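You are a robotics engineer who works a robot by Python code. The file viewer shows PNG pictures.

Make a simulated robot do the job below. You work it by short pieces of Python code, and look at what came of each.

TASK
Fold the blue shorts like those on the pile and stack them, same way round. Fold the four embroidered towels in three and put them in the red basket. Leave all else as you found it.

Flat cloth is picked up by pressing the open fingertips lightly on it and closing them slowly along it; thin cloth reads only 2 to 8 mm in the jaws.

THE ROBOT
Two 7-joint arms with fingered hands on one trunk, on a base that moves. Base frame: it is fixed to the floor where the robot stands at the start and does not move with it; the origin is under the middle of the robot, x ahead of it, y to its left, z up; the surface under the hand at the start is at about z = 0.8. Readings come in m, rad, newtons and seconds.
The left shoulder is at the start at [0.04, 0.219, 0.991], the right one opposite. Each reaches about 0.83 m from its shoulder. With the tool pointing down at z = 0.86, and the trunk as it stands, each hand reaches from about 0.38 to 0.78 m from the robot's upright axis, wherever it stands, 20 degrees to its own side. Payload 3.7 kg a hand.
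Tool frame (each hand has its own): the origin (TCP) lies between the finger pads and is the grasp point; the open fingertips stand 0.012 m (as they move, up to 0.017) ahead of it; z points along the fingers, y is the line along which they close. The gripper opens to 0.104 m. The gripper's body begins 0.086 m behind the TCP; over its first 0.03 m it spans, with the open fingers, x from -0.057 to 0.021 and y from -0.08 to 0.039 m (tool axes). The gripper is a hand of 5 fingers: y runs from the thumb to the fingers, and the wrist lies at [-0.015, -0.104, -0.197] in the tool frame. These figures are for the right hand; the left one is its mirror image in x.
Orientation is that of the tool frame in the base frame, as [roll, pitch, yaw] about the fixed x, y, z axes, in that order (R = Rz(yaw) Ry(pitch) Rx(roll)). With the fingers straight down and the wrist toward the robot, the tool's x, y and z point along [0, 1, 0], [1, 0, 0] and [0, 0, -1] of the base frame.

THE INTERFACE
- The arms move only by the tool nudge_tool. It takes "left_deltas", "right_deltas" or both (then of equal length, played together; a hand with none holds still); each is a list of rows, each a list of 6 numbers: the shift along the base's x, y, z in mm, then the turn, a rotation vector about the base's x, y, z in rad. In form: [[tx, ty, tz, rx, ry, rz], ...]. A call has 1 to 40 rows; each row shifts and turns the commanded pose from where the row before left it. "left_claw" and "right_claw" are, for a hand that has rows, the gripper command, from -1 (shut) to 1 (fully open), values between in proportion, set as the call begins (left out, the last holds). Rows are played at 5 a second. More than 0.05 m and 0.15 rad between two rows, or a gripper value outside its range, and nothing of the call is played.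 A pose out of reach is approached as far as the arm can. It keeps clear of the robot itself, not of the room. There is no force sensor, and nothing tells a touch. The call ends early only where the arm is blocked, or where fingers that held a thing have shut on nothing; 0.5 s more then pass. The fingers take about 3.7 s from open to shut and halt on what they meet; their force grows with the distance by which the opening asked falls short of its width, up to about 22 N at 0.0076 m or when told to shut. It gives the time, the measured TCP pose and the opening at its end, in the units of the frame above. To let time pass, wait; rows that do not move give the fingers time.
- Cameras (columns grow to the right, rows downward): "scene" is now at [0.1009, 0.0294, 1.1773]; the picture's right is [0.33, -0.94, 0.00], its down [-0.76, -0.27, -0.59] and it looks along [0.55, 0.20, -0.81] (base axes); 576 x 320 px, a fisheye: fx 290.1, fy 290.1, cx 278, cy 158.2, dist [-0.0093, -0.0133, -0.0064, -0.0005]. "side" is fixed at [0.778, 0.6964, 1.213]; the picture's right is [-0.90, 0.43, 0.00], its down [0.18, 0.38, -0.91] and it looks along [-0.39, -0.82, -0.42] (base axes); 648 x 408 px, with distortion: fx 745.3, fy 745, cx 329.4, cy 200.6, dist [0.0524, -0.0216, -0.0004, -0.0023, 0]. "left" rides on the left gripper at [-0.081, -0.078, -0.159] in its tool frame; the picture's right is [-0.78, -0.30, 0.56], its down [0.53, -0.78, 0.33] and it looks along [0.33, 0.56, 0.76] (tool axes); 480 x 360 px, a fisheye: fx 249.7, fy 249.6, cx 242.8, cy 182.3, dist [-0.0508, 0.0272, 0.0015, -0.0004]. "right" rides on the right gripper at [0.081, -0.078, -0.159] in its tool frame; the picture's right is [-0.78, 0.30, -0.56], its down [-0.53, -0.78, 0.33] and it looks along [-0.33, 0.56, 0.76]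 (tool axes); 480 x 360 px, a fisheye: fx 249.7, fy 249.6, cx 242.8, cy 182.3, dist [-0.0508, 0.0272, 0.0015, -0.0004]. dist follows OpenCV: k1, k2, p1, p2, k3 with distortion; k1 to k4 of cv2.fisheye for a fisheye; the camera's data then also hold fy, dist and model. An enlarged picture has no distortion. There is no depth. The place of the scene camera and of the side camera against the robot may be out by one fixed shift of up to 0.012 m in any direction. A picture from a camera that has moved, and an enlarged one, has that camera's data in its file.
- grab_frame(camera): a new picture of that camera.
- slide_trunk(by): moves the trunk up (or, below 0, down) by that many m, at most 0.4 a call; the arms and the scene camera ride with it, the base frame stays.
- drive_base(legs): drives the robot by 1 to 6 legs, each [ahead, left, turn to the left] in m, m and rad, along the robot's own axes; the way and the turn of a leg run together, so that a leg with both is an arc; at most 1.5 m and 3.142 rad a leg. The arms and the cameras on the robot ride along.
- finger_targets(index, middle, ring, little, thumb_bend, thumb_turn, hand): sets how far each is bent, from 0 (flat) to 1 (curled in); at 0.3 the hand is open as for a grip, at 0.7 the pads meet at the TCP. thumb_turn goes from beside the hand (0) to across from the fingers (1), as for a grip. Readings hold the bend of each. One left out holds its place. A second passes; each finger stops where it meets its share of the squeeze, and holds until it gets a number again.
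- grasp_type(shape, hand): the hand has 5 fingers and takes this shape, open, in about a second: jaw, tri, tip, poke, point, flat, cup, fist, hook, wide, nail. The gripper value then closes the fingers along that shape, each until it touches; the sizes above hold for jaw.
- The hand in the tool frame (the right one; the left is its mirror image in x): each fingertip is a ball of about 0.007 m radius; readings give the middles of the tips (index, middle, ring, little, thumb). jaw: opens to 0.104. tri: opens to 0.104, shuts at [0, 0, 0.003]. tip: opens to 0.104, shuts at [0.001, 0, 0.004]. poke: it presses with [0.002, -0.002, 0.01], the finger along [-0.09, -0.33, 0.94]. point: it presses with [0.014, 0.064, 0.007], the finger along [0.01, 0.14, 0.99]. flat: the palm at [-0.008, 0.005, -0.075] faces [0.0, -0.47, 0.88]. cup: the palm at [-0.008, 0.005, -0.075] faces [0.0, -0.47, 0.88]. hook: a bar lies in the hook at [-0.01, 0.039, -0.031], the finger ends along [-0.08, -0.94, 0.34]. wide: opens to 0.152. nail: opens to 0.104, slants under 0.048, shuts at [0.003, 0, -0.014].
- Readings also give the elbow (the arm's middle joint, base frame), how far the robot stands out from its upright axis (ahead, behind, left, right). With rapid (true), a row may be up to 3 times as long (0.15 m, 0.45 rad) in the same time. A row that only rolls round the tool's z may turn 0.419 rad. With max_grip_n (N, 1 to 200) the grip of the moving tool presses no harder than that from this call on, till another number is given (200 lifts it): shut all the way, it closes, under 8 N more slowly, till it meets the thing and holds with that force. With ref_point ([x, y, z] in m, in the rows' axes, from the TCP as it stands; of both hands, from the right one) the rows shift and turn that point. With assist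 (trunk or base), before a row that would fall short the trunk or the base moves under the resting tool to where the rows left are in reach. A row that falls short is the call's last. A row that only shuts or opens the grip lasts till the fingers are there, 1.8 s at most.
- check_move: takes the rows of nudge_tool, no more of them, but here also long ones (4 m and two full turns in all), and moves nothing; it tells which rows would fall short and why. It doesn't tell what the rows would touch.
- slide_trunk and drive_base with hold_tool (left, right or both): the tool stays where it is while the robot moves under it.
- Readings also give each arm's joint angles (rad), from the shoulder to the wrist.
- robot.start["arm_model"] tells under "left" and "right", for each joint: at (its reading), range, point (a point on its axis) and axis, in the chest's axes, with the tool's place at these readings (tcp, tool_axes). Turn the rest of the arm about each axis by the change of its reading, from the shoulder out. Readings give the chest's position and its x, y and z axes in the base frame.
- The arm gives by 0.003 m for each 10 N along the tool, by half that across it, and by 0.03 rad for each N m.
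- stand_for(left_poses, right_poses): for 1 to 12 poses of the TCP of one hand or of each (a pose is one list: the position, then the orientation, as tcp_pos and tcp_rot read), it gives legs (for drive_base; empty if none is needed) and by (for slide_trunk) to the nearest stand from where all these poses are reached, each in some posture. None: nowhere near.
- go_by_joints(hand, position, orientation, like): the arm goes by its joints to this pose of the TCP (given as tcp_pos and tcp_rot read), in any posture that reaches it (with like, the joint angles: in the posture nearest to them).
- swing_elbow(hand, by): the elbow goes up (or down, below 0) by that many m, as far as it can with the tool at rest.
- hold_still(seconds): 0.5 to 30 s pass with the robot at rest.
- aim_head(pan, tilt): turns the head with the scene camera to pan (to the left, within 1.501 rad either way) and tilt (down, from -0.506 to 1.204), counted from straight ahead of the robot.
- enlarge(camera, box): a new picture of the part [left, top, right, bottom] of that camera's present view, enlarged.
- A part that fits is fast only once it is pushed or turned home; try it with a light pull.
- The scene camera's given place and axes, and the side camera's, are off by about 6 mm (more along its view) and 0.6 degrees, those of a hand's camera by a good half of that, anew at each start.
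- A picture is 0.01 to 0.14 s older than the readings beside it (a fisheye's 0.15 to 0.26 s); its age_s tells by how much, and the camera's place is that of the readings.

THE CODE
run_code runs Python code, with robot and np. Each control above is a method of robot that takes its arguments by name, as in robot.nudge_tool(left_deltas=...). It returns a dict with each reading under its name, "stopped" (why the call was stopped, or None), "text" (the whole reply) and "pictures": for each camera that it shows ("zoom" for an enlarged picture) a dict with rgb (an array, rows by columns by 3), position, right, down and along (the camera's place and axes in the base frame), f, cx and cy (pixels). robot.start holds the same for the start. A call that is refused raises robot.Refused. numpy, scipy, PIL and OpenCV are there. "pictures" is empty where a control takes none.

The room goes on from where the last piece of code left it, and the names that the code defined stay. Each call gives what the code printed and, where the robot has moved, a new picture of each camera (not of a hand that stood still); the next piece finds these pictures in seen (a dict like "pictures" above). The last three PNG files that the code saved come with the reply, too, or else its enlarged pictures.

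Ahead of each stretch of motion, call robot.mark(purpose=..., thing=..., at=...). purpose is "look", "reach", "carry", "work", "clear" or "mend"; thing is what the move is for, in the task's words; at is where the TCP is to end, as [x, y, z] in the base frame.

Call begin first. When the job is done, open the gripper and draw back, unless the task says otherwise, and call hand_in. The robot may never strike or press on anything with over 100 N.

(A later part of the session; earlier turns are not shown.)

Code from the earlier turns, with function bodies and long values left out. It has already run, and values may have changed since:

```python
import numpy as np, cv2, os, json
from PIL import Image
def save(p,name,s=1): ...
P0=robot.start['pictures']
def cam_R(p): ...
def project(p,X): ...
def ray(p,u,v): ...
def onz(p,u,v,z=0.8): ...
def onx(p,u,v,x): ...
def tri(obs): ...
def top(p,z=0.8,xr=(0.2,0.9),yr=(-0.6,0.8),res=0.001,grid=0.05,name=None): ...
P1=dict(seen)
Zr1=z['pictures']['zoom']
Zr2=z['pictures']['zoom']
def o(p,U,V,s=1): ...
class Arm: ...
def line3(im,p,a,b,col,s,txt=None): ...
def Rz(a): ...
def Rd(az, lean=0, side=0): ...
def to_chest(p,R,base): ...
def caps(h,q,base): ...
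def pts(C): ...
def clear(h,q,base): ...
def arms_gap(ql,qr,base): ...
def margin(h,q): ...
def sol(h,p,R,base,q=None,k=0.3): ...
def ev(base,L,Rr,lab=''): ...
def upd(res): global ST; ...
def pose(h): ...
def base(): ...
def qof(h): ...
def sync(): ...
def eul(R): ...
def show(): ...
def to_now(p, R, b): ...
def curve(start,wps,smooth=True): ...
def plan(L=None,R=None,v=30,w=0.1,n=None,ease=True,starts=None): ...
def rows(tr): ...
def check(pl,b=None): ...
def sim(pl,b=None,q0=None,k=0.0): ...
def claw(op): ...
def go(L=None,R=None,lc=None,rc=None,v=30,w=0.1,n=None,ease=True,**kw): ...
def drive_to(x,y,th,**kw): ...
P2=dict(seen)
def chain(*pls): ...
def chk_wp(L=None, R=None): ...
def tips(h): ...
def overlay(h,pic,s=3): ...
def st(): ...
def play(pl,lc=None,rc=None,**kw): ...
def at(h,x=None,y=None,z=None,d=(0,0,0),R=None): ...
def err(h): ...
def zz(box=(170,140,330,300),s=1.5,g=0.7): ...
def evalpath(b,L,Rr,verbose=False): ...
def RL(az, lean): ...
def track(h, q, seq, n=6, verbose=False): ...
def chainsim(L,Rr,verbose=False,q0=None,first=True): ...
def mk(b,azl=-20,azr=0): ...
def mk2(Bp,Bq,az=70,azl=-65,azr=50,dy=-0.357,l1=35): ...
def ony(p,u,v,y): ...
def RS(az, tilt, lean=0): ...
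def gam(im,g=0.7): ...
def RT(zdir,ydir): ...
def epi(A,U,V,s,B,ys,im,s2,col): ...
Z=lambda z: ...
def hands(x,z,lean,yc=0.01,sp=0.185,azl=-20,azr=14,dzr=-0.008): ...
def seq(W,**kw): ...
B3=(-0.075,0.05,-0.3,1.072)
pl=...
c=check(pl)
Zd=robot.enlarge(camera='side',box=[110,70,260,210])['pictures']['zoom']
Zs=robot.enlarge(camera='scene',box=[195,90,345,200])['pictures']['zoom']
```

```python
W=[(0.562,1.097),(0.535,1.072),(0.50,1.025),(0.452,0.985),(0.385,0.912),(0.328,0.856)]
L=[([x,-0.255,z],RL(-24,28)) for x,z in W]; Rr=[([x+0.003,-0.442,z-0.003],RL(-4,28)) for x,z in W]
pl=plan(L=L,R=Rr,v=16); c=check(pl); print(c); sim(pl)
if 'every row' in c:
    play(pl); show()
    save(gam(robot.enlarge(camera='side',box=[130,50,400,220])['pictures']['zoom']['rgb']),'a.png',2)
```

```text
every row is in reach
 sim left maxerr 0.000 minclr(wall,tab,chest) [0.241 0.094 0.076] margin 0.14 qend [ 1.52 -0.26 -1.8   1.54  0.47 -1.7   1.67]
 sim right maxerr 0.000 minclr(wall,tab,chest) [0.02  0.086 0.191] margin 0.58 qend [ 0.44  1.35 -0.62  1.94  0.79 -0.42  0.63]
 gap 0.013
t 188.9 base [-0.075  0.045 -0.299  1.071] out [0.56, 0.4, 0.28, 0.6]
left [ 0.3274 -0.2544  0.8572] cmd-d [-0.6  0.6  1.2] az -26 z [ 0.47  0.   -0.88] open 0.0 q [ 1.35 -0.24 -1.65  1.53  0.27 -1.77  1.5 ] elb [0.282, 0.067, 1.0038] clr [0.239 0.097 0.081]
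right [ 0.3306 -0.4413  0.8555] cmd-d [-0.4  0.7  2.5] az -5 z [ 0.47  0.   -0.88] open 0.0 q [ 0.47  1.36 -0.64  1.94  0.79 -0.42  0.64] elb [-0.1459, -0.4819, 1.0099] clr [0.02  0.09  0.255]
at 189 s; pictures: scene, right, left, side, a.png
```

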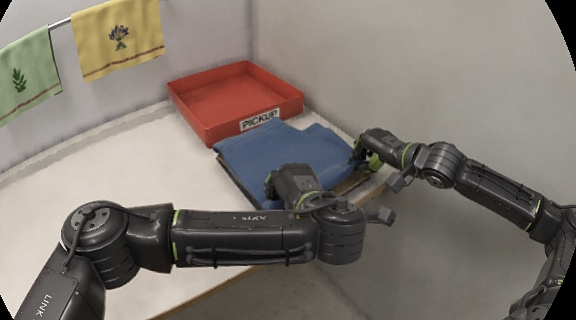

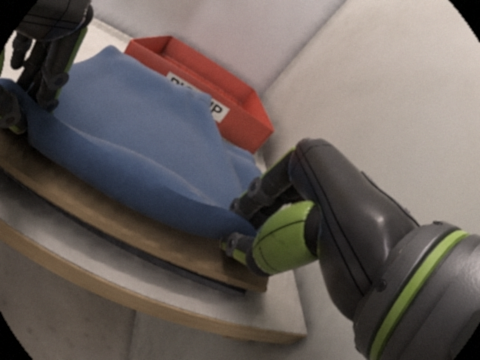

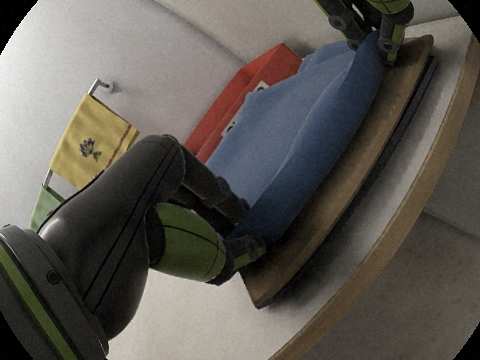

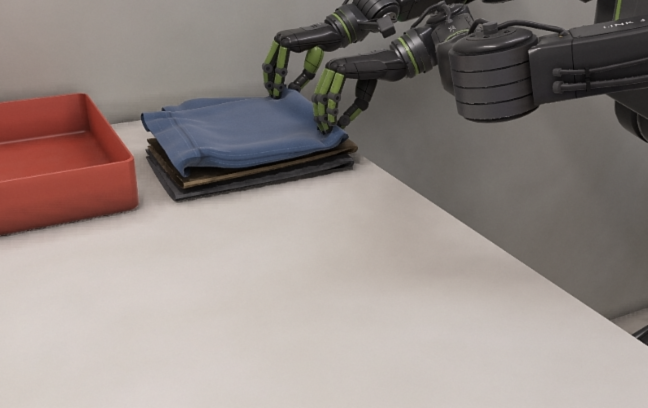

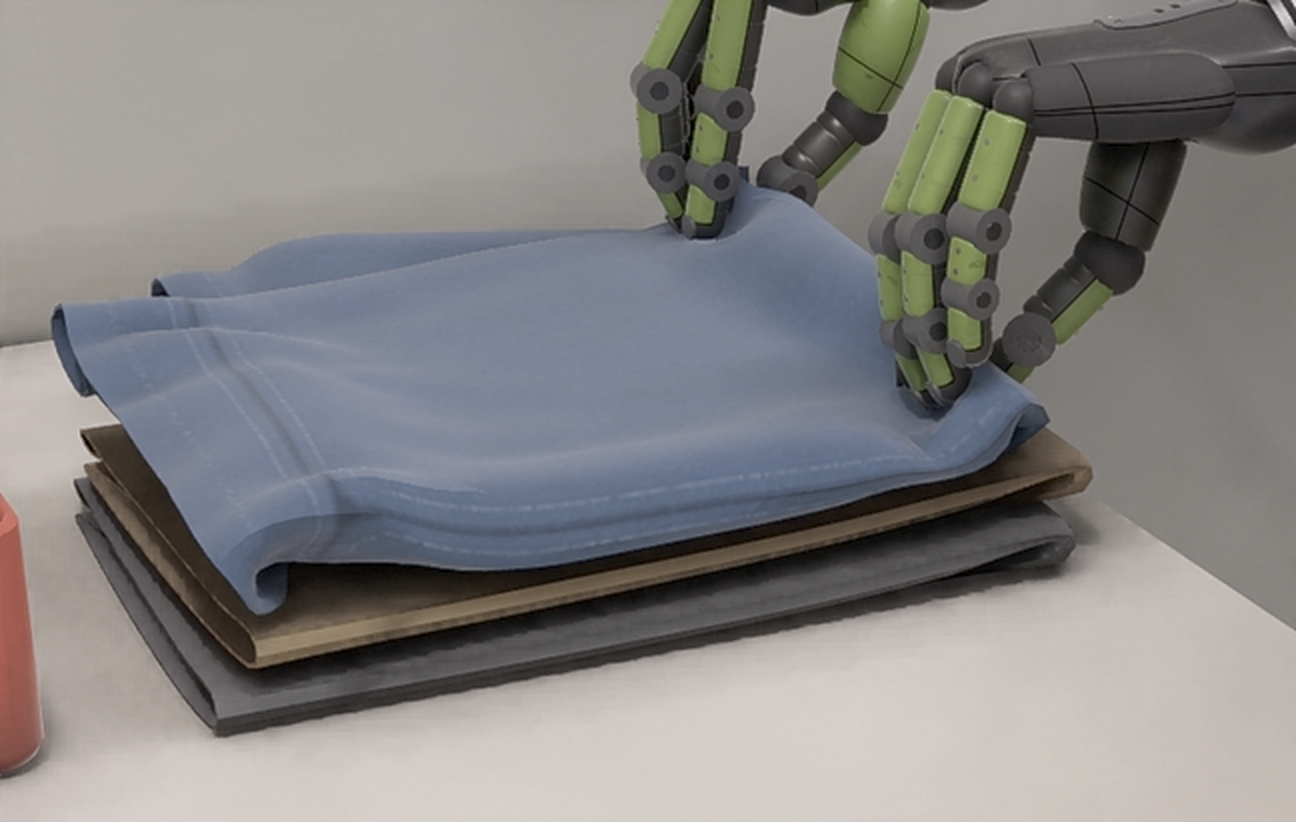

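```python
import inspect
show()
print(list(seen.keys()))
```

```text
t 188.9 base [-0.075  0.045 -0.299  1.071] out [0.56, 0.4, 0.28, 0.6]
left [ 0.3274 -0.2544  0.8572] cmd-d [-0.6  0.6  1.2] az -26 z [ 0.47  0.   -0.88] open 0.0 q [ 1.35 -0.24 -1.65  1.53  0.27 -1.77  1.5 ] elb [0.282, 0.067, 1.0038] clr [0.239 0.097 0.081]
right [ 0.3306 -0.4413  0.8555] cmd-d [-0.4  0.7  2.5] az -5 z [ 0.47  0.   -0.88] open 0.0 q [ 0.47  1.36 -0.64  1.94  0.79 -0.42  0.64] elb [-0.1459, -0.4819, 1.0099] clr [0.02  0.09  0.255]
['scene', 'right', 'left', 'side']
at 189 s; pictures: none, as the robot has not moved
```

```python
S=robot.grab_frame(camera='side')['pictures']['side']; save(S,'a.png',2)
C=robot.grab_frame(camera='scene')['pictures']['scene']; save(C,'b.png',2)
print(tips('left')); print(tips('right'))
```

```text
[[ 0.3326 -0.2629  0.8544]
 [ 0.3375 -0.2425  0.8552]
 [ 0.3372 -0.2285  0.8618]
 [ 0.3375 -0.2165  0.876 ]
 [ 0.3171 -0.2511  0.8473]]
[[ 0.3377 -0.4342  0.8532]
 [ 0.3356 -0.4539  0.8532]
 [ 0.3288 -0.4692  0.8541]
 [ 0.3228 -0.4832  0.8644]
 [ 0.3203 -0.4399  0.8459]]
at 190 s; pictures: a.png, b.png
```

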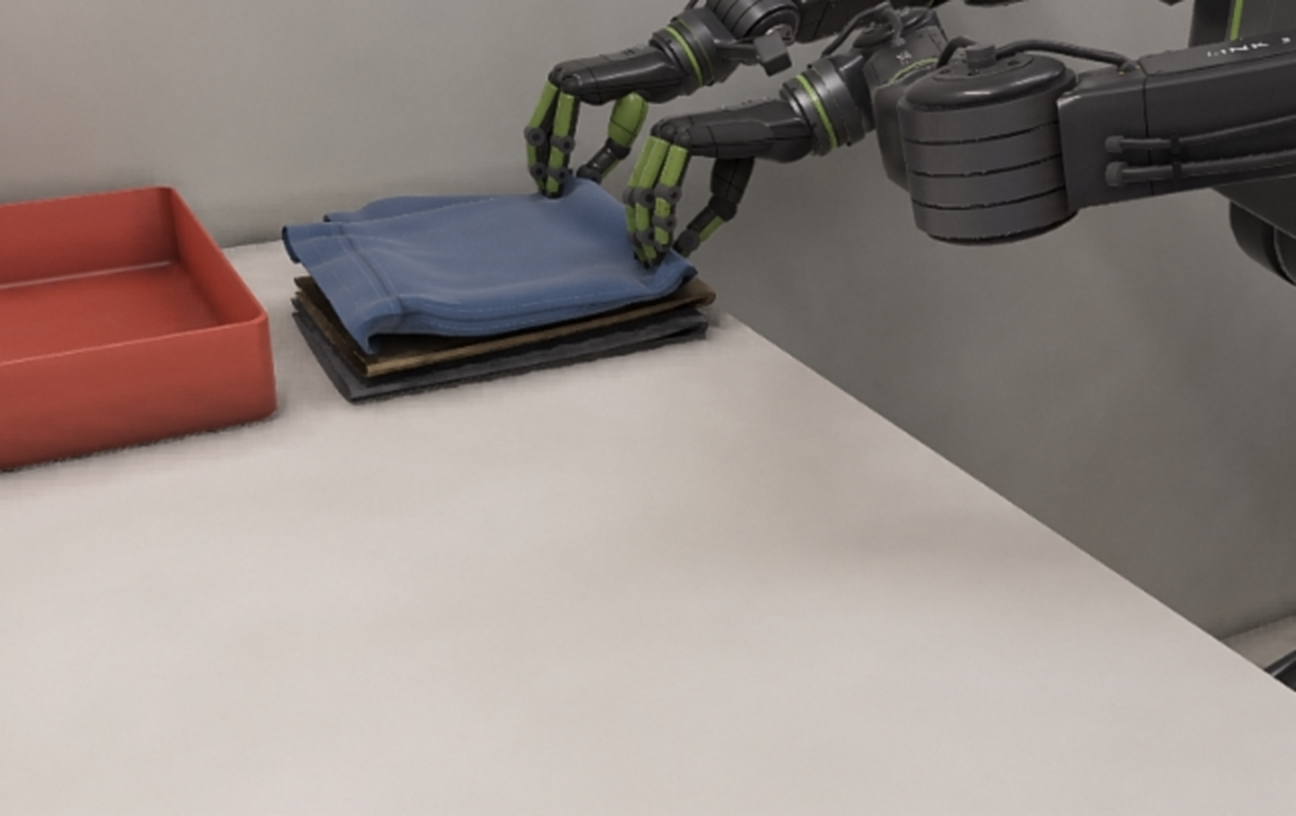

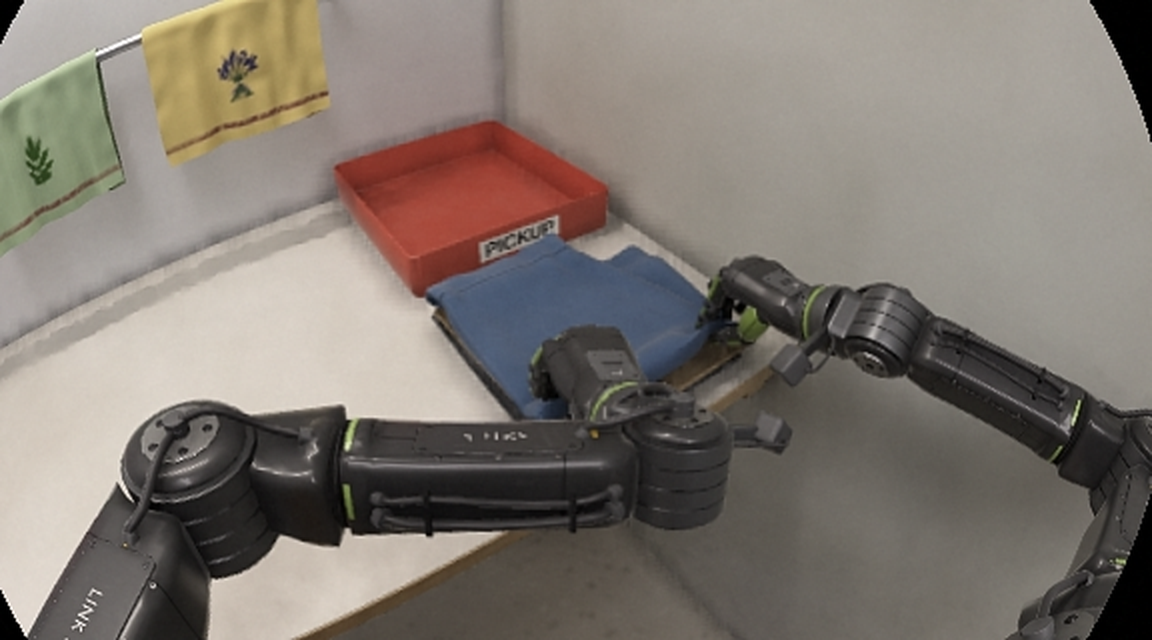

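```python
p1=plan(L=[at('left',d=(-0.006,0,0.007))],R=[at('right',d=(-0.006,0,0.008))],n=6,ease=False)
sim(p1)
Lw=[at('left',d=(-0.018,0.002,0.016)),at('left',d=(-0.018,0.01,0.05),R=RL(-24,22)),at('left',d=(-0.0,0.04,0.10),R=RL(-20,15))]
Rw=[at('right',d=(-0.018,0.002,0.017)),at('right',d=(-0.018,0.01,0.05),R=RL(-4,22)),at('right',d=(-0.0,0.04,0.10),R=RL(-4,15))]
st0={h:(p1[h][0][-1],p1[h][1][-1].as_matrix()) for h in p1}
p2=plan(L=Lw,R=Rw,v=22,starts=st0); sim(p2)
print(len(p2['left'][0]))
```

```text
sim left maxerr 0.000 minclr(wall,tab,chest) [0.241 0.094 0.078] margin 0.16 qend [ 1.36 -0.24 -1.64  1.55  0.28 -1.78  1.49]
 sim right maxerr 0.000 minclr(wall,tab,chest) [0.019 0.086 0.253] margin 0.56 qend [ 0.46  1.38 -0.63  1.95  0.8  -0.42  0.65]
 gap 0.013
 sim left maxerr 0.000 minclr(wall,tab,chest) [0.241 0.101 0.068] margin 0.08 qend [ 1.46 -0.13 -1.31  1.66  0.54 -1.92  1.37]
 sim right maxerr 0.000 minclr(wall,tab,chest) [0.016 0.094 0.243] margin 0.50 qend [ 0.91  1.19 -0.61  1.98  1.12 -1.13  0.45]
 gap 0.006
8
at 190 s; pictures: none, as the robot has not moved
```

```python
Lw=[at('left',d=(-0.018,0.003,0.016)),at('left',d=(-0.016,0.018,0.05),R=RL(-24,24)),at('left',d=(0.01,0.075,0.10),R=RL(-20,20))]
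Rw=[at('right',d=(-0.018,0.002,0.017)),at('right',d=(-0.016,0.01,0.05),R=RL(-4,24)),at('right',d=(0.0,0.04,0.10),R=RL(-4,20))]
p2=plan(L=Lw,R=Rw,v=20,starts=st0); sim(p2)
robot.mark(purpose='clear',thing='blue shorts',at=[0.337,-0.18,0.957])
play(p1,lc=0.04,rc=0.04)
play(p2)
show()
S=robot.grab_frame(camera='side')['pictures']['side']; save(S,'a.png',2)
```

```text
sim left maxerr 0.000 minclr(wall,tab,chest) [0.241 0.101 0.066] margin 0.05 qend [ 1.46 -0.03 -1.36  1.82  0.5  -1.96  1.4 ]
 sim right maxerr 0.000 minclr(wall,tab,chest) [0.016 0.094 0.235] margin 0.48 qend [ 0.82  1.25 -0.58  2.03  1.08 -0.99  0.49]
 gap 0.014
t 194.1 base [-0.075  0.045 -0.299  1.072] out [0.57, 0.39, 0.27, 0.59]
left [ 0.3376 -0.1801  0.9559] cmd-d [-0.4 -0.1 -0.1] az -21 z [ 0.35 -0.   -0.94] open 0.0399 q [ 1.69 -0.01 -1.55  1.83  0.73 -1.82  1.62] elb [0.321, 0.131, 1.1109] clr [0.308 0.205 0.079]
right [ 0.3303 -0.4028  0.953 ] cmd-d [-0.7 -0.8  0. ] az -4 z [ 0.34 -0.   -0.94] open 0.0413 q [ 0.83  1.26 -0.58  2.03  1.09 -0.98  0.49] elb [-0.104, -0.4851, 1.0119] clr [0.016 0.2   0.235]
at 194 s; pictures: scene, right, left, side, a.png
```

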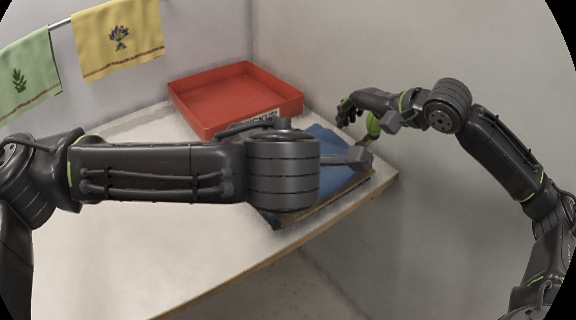

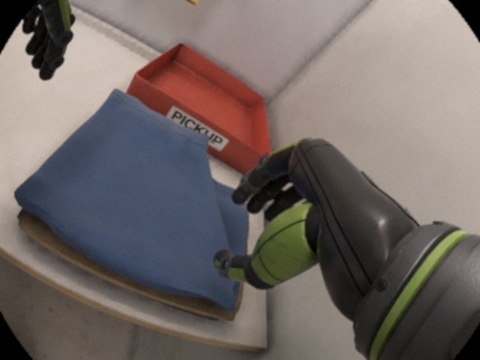

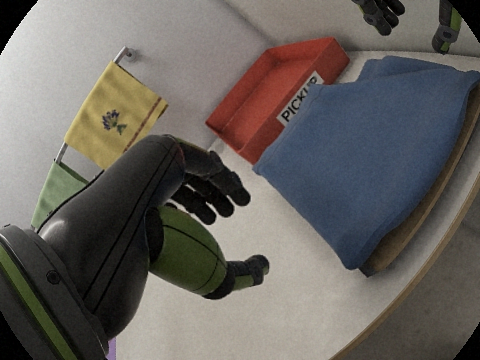

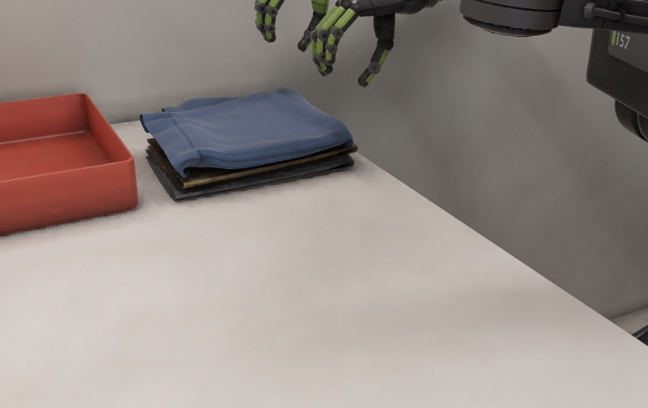

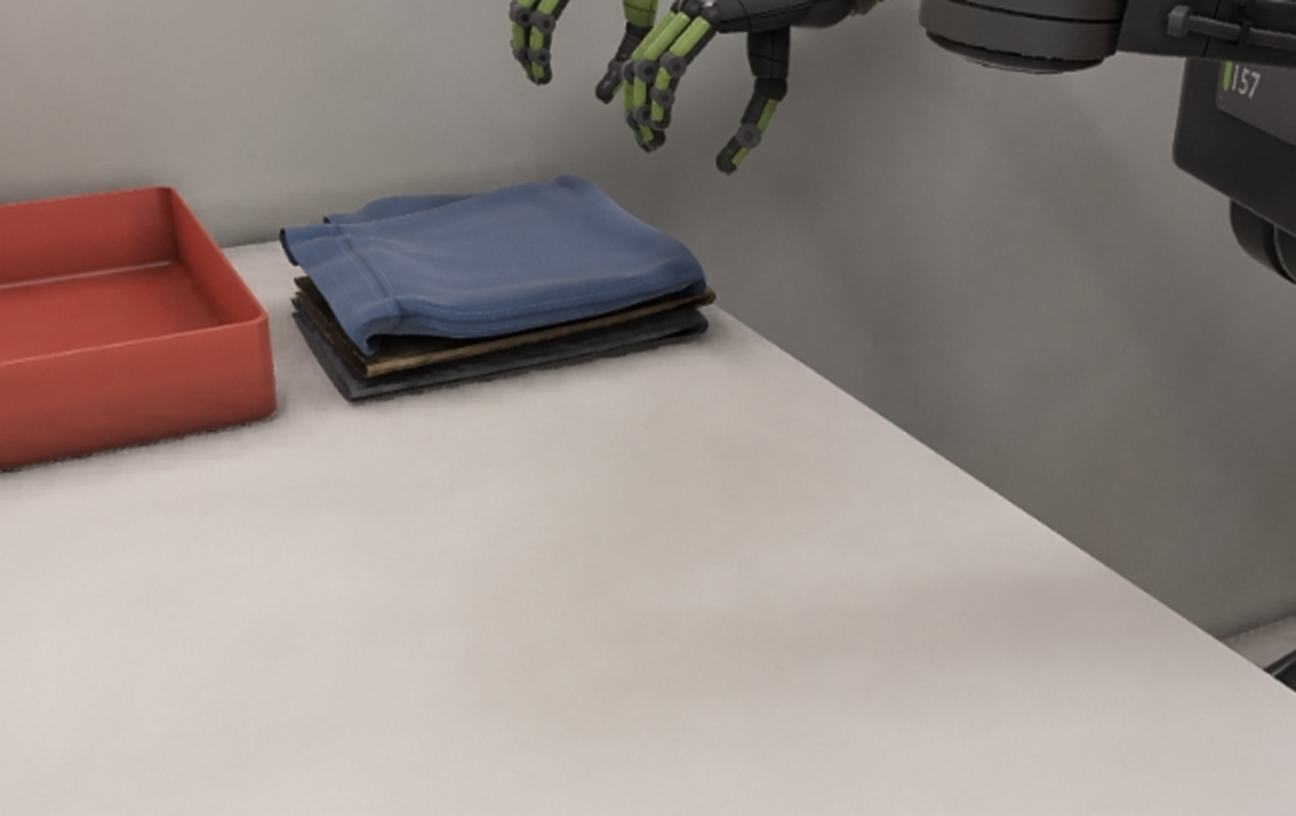

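```python
Z=robot.enlarge(camera='side',box=[120,70,380,220])['pictures']['zoom']; save(Z,'a.png',2)
Lp=robot.grab_frame(camera='left')['pictures']['left']; Rp=robot.grab_frame(camera='right')['pictures']['right']
a=top(Lp,0.85,(0.24,0.66),(-0.56,-0.14),0.0007); b=top(Rp,0.85,(0.24,0.66),(-0.56,-0.14),0.0007)
Image.fromarray(gam(np.hstack([a,b]),0.7)).save('b.png')
a=top(P0['scene'],0.835,(0.24,0.66),(-0.56,-0.14),0.0007) if 'scene' in P0 else None
print(type(P0), list(P0.keys()), list(P1.keys()), list(P2.keys()))
```

```text
<class 'dict'> ['scene', 'right', 'left', 'side'] ['scene', 'right', 'left', 'side'] ['scene', 'right', 'left', 'side']
at 194 s; pictures: a.png, b.png
```

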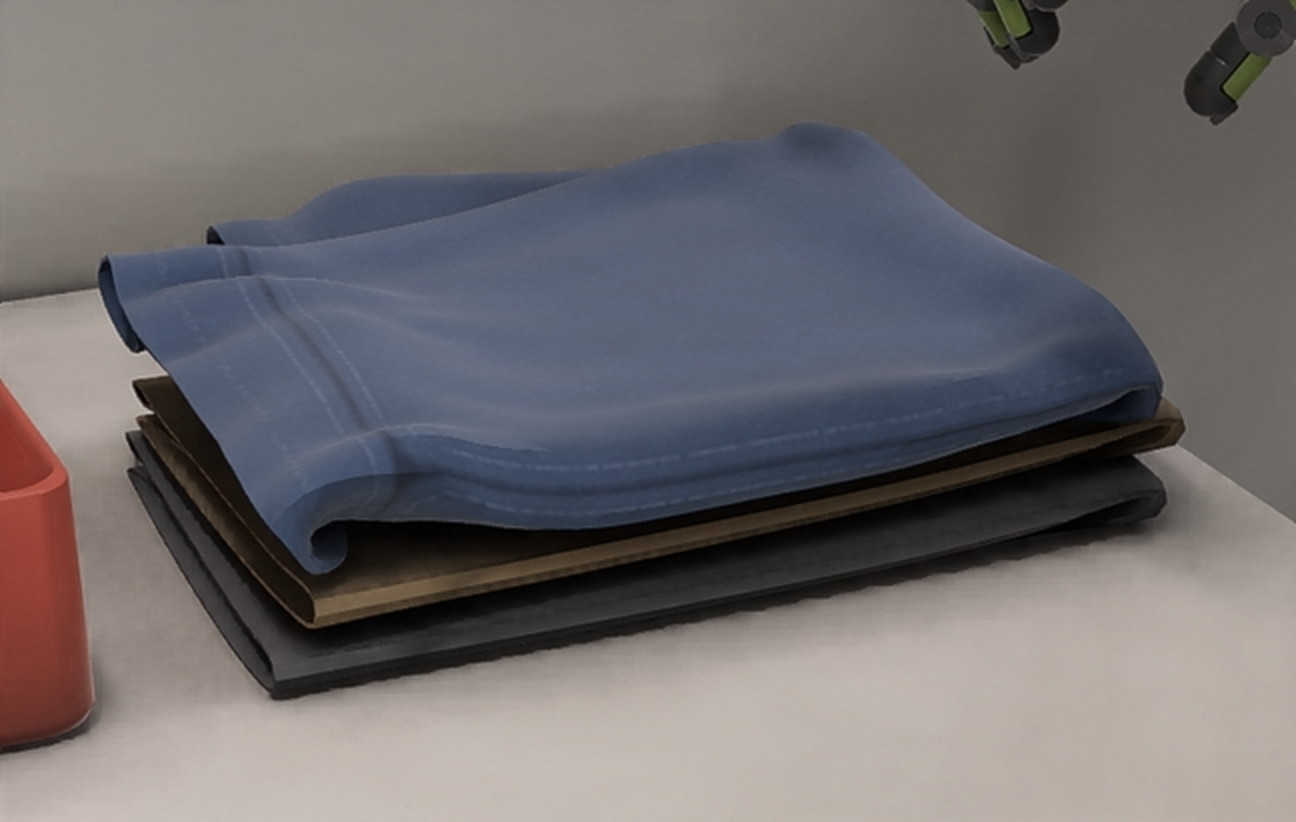

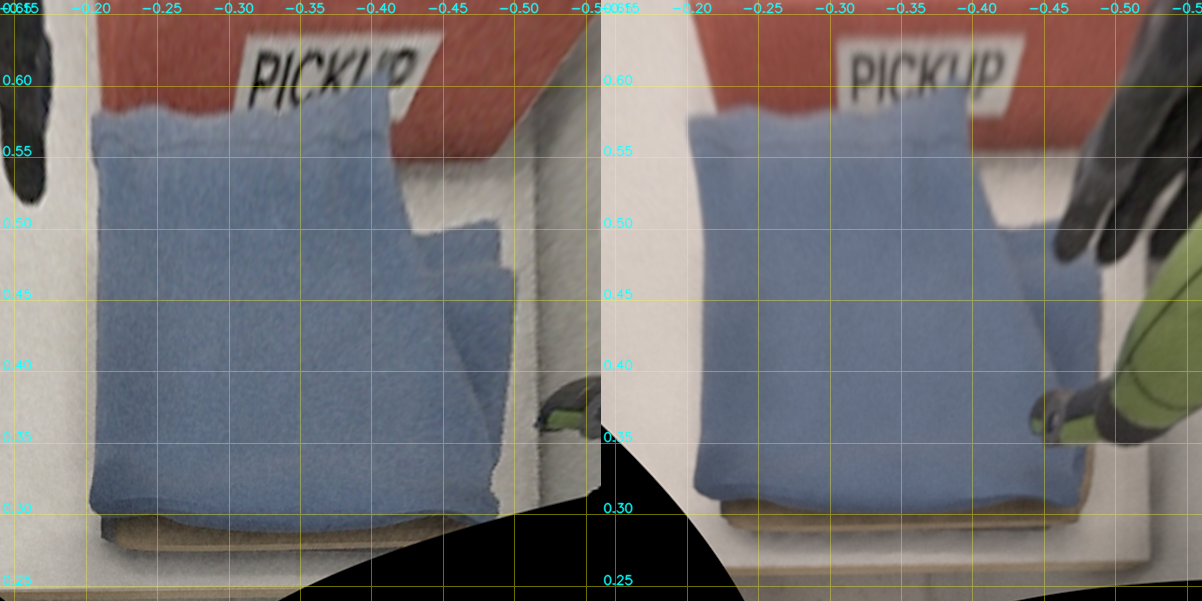

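```python
im=Image.fromarray(P0['side']['rgb']).crop((120,70,380,220)).resize((1300,750),Image.BICUBIC); im.save('a.png')
save(P1['scene'],'b.png',2); save(P2['scene'],'c.png',2)
for P in (P0,P1,P2): print(np.round(P['scene']['position'],3),np.round(P['scene']['along'],2))
```

```text
[0.101 0.029 1.177] [ 0.55  0.2  -0.81]
[0.132 0.018 1.247] [ 0.96  0.14 -0.25]
[0.132 0.018 1.327] [ 0.96  0.14 -0.25]
at 194 s; pictures: a.png, b.png, c.png
```

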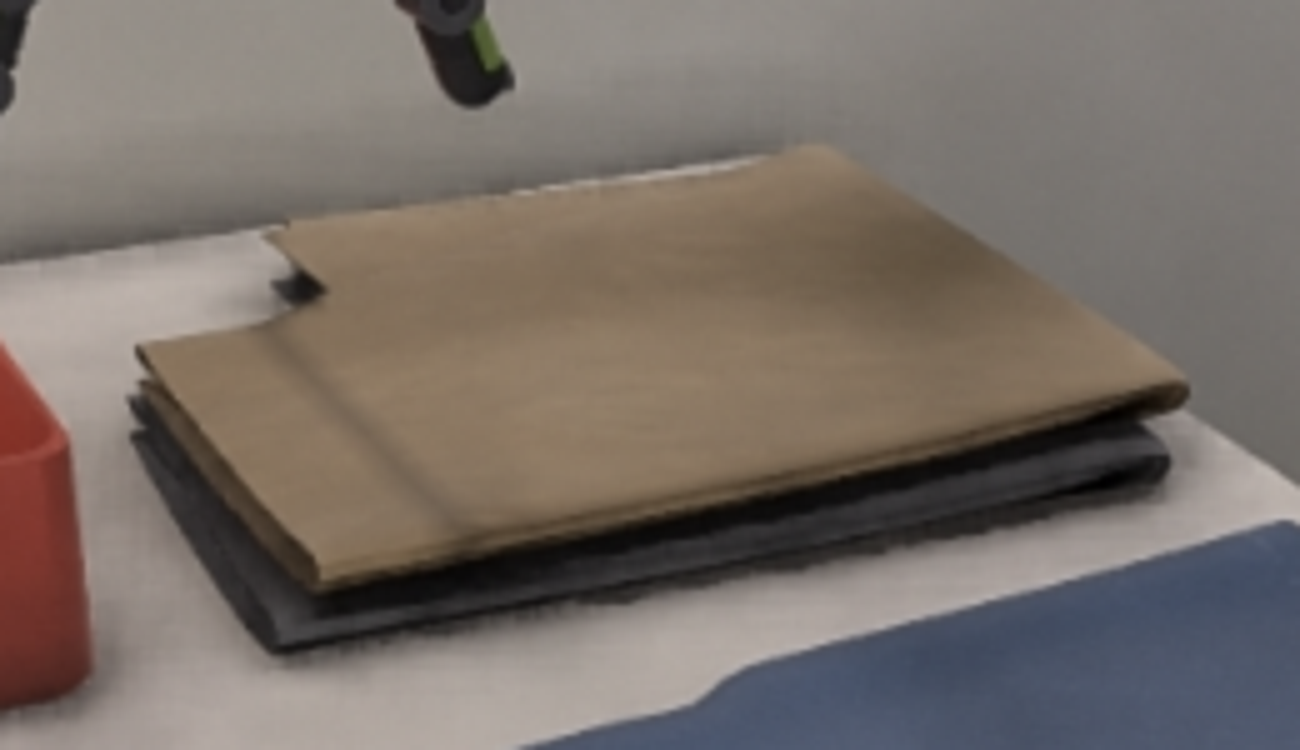

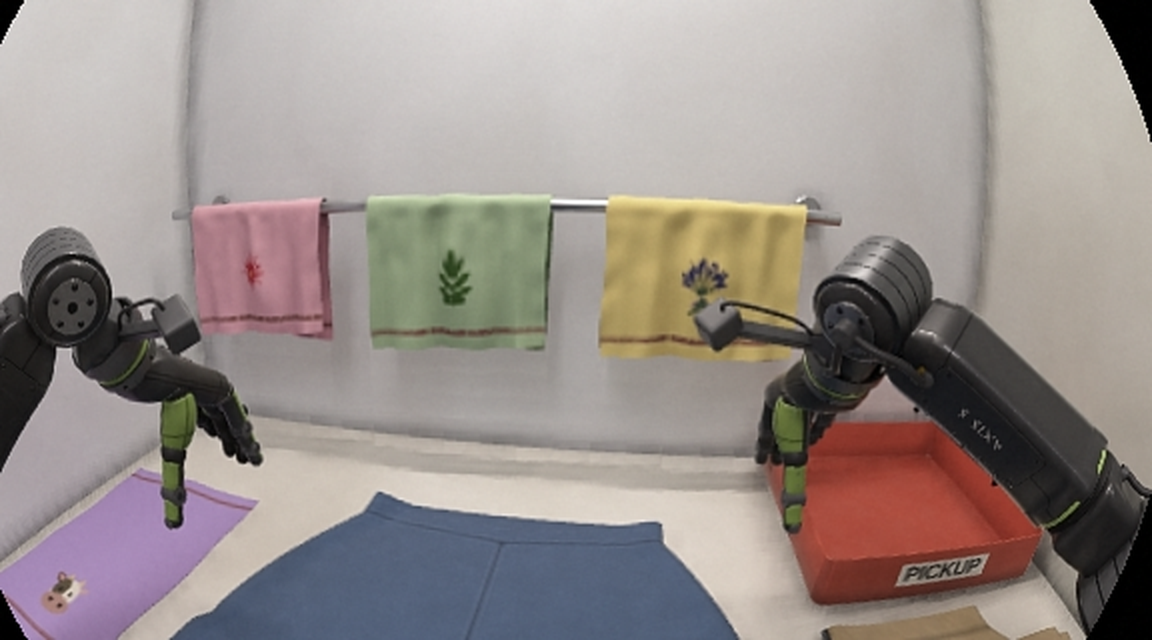

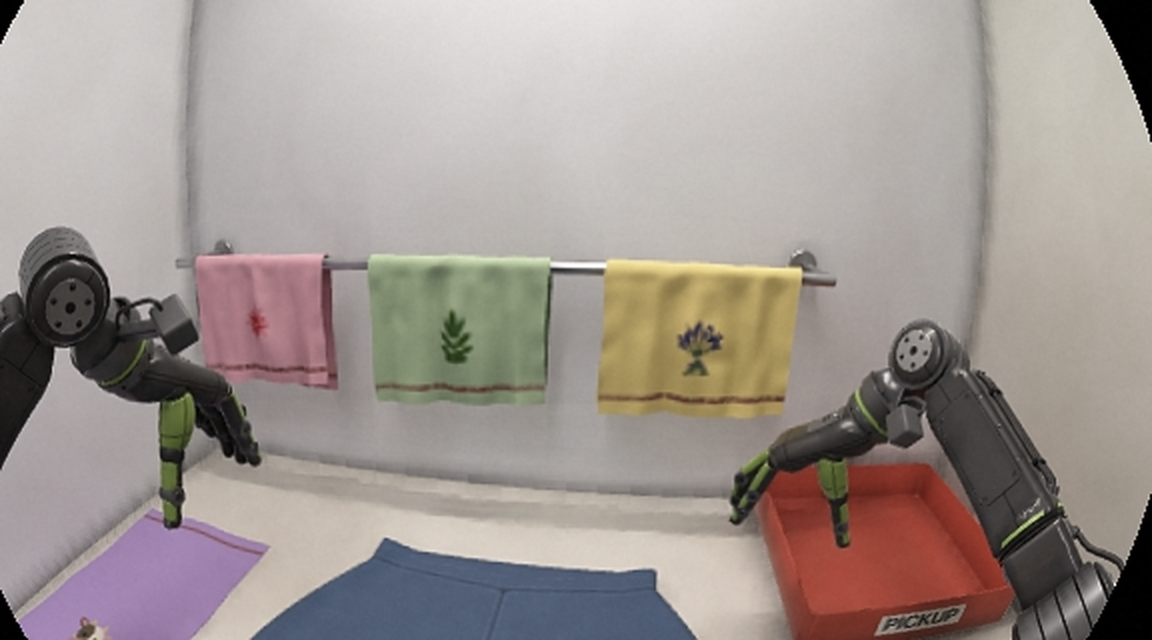

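```python
Za=robot.enlarge(camera='scene',box=[0,0,200,112])['pictures']['zoom']; save(Za,'a.png',2)
Zb=robot.enlarge(camera='left',box=[20,40,220,240])['pictures']['zoom']; save(Zb,'b.png',2)
print(Za['rgb'].shape,Zb['rgb'].shape, Zr1['rgb'].shape,Zr2['rgb'].shape)
save(Zr2,'c.png',2)
print(np.round(Za['position'],3),np.round(Zb['position'],3),np.round(Zr1['position'],3),np.round(Zr2['position'],3))
```

```text
(576, 576, 3) (480, 480, 3) (576, 576, 3) (576, 576, 3)
[ 0.026 -0.017  1.281] [ 0.188 -0.23   1.07 ] [0.132 0.018 1.247] [0.132 0.018 1.247]
at 194 s; pictures: a.png, b.png, c.png
```

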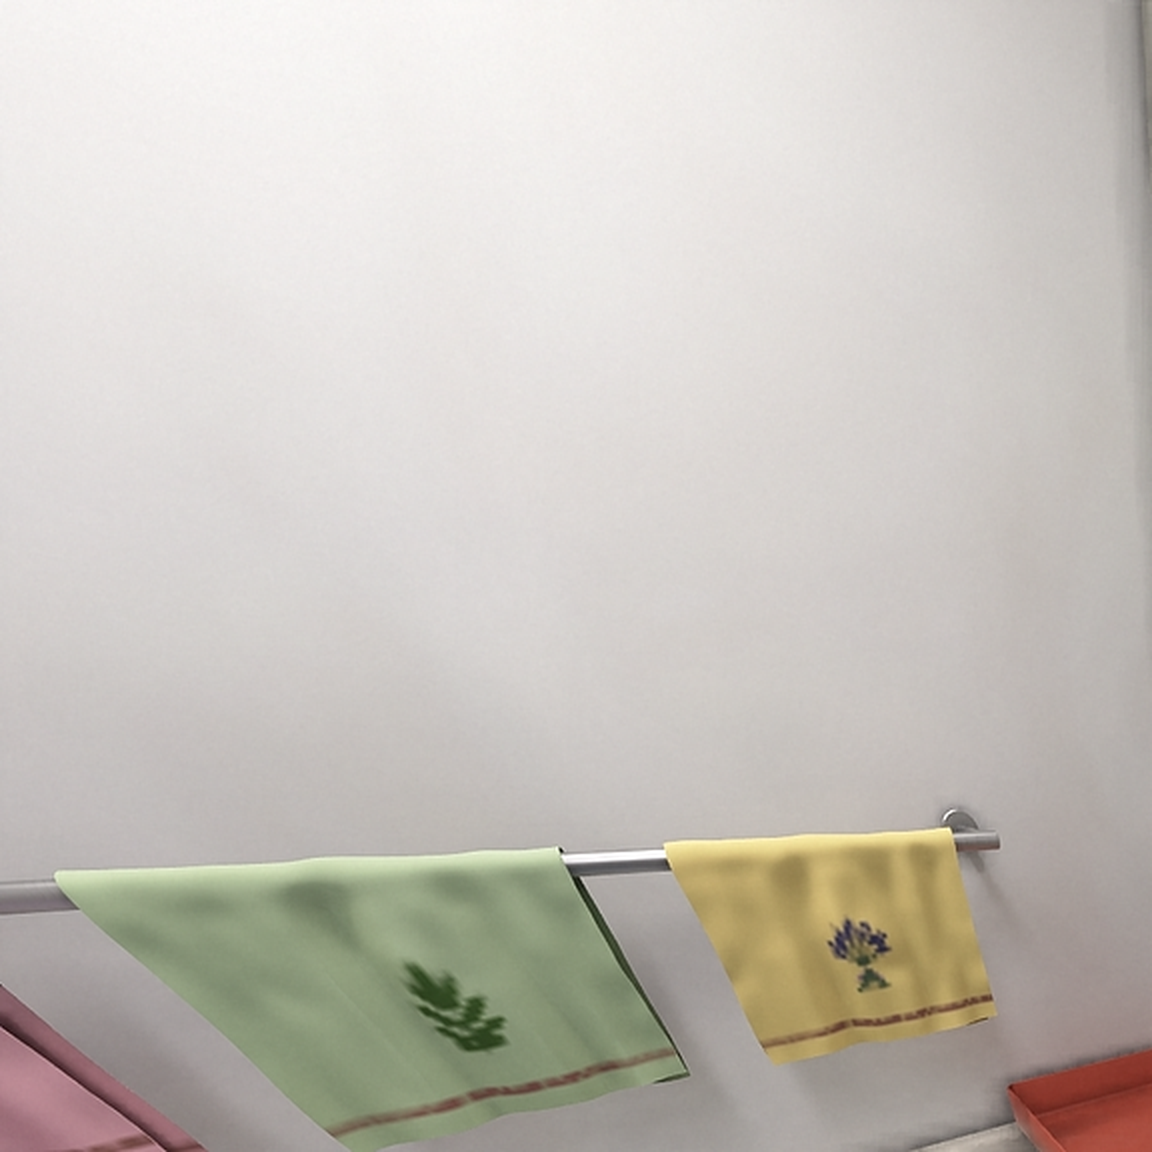

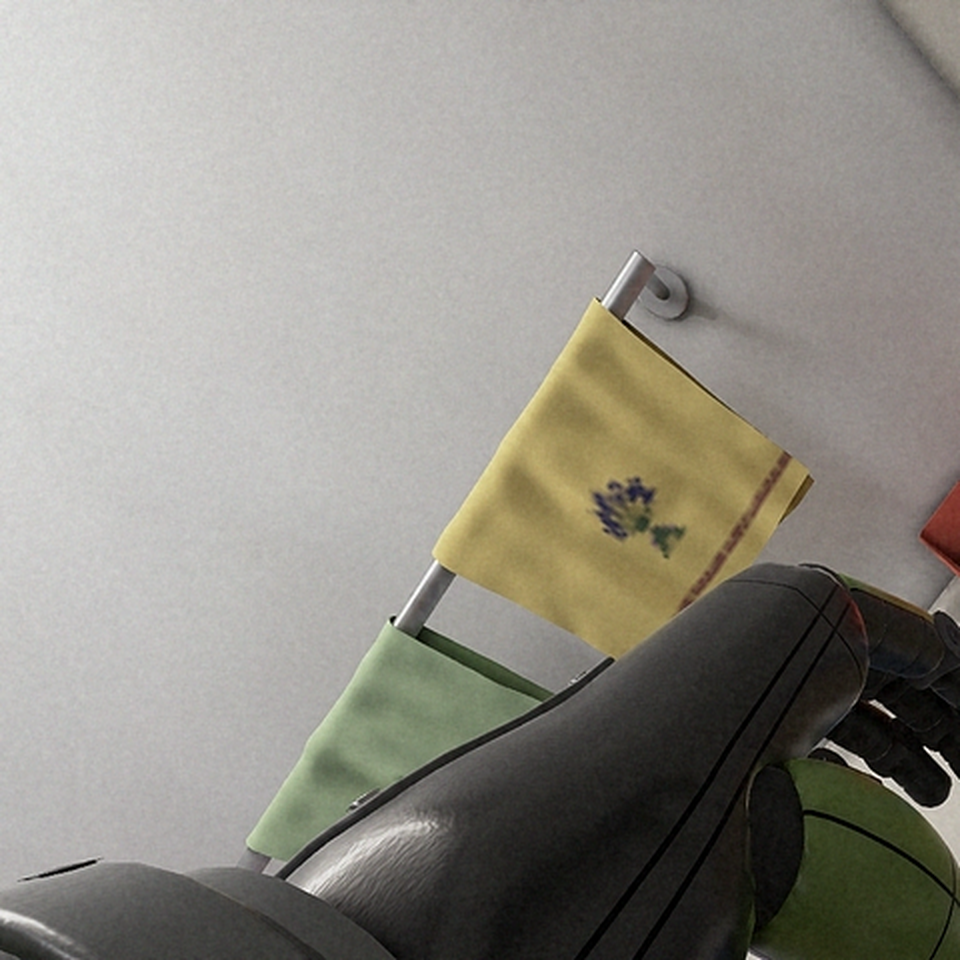

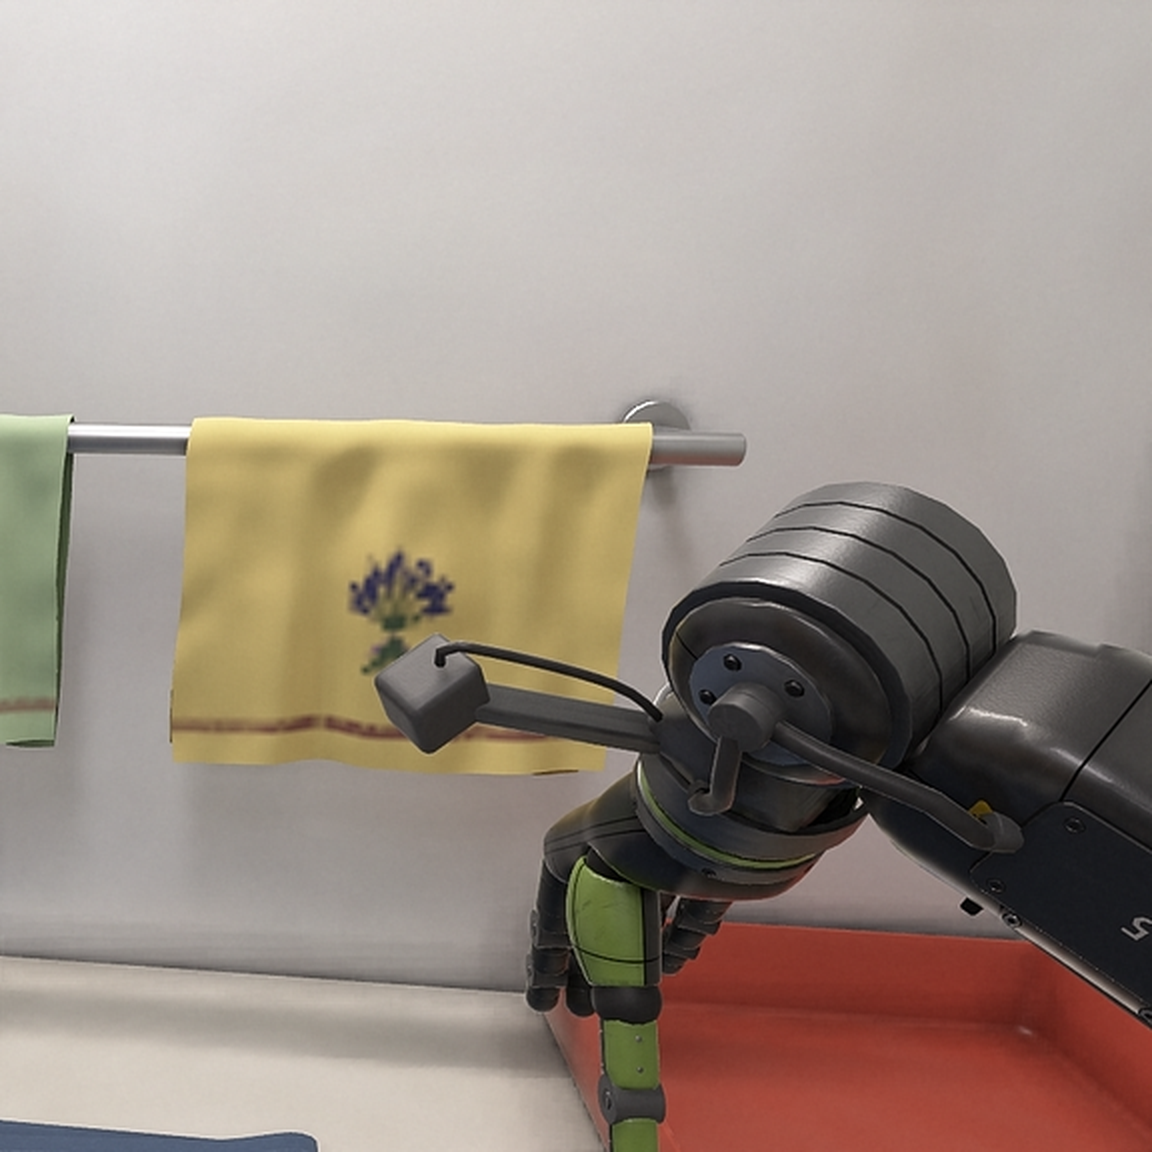

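```python
for n,a,b,c in [('TL',(193,419),(665,843),(433,551)),('TR',(651,423),(950,829),(597,298)),('BL',(174,763),(777,1065),None),('BR',(604,768),(997,1015),(811,475)),('railend',(744,449),(999,840),(646,257)),('gTR',(73,415),(561,848),(393,617)),('motif',(395,622),(866,962),(642,522))]:
    ob=[o(Zr2,*a,2),o(Za,*b,2)]+([o(Zb,*c,2)] if c else [])
    X,e=tri(ob); print(n,np.round(X,3),e)
Zc=robot.enlarge(camera='left',box=[140,80,190,130])['pictures']['zoom']; save(Zc,'a.png',2)
Zd=robot.enlarge(camera='scene',box=[60,10,180,100])['pictures']['zoom']; save(Zd,'b.png',2)
save(Zr1,'c.png',2)
```

```text
TL [0.877 0.06  1.217] [0.0043, 0.0029, 0.0016]
TR [ 0.879 -0.197  1.217] [0.0041, 0.0039, 0.0027]
BL [0.724 0.054 1.052] [0.0047, 0.0047]
BR [ 0.872 -0.191  1.013] [0.0042, 0.0046, 0.0007]
railend [ 0.875 -0.248  1.204] [0.0048, 0.0042, 0.0033]
gTR [0.883 0.133 1.218] [0.0031, 0.0025, 0.0006]
motif [ 0.86  -0.063  1.102] [0.0045, 0.0023, 0.0034]
at 194 s; pictures: a.png, b.png, c.png
```

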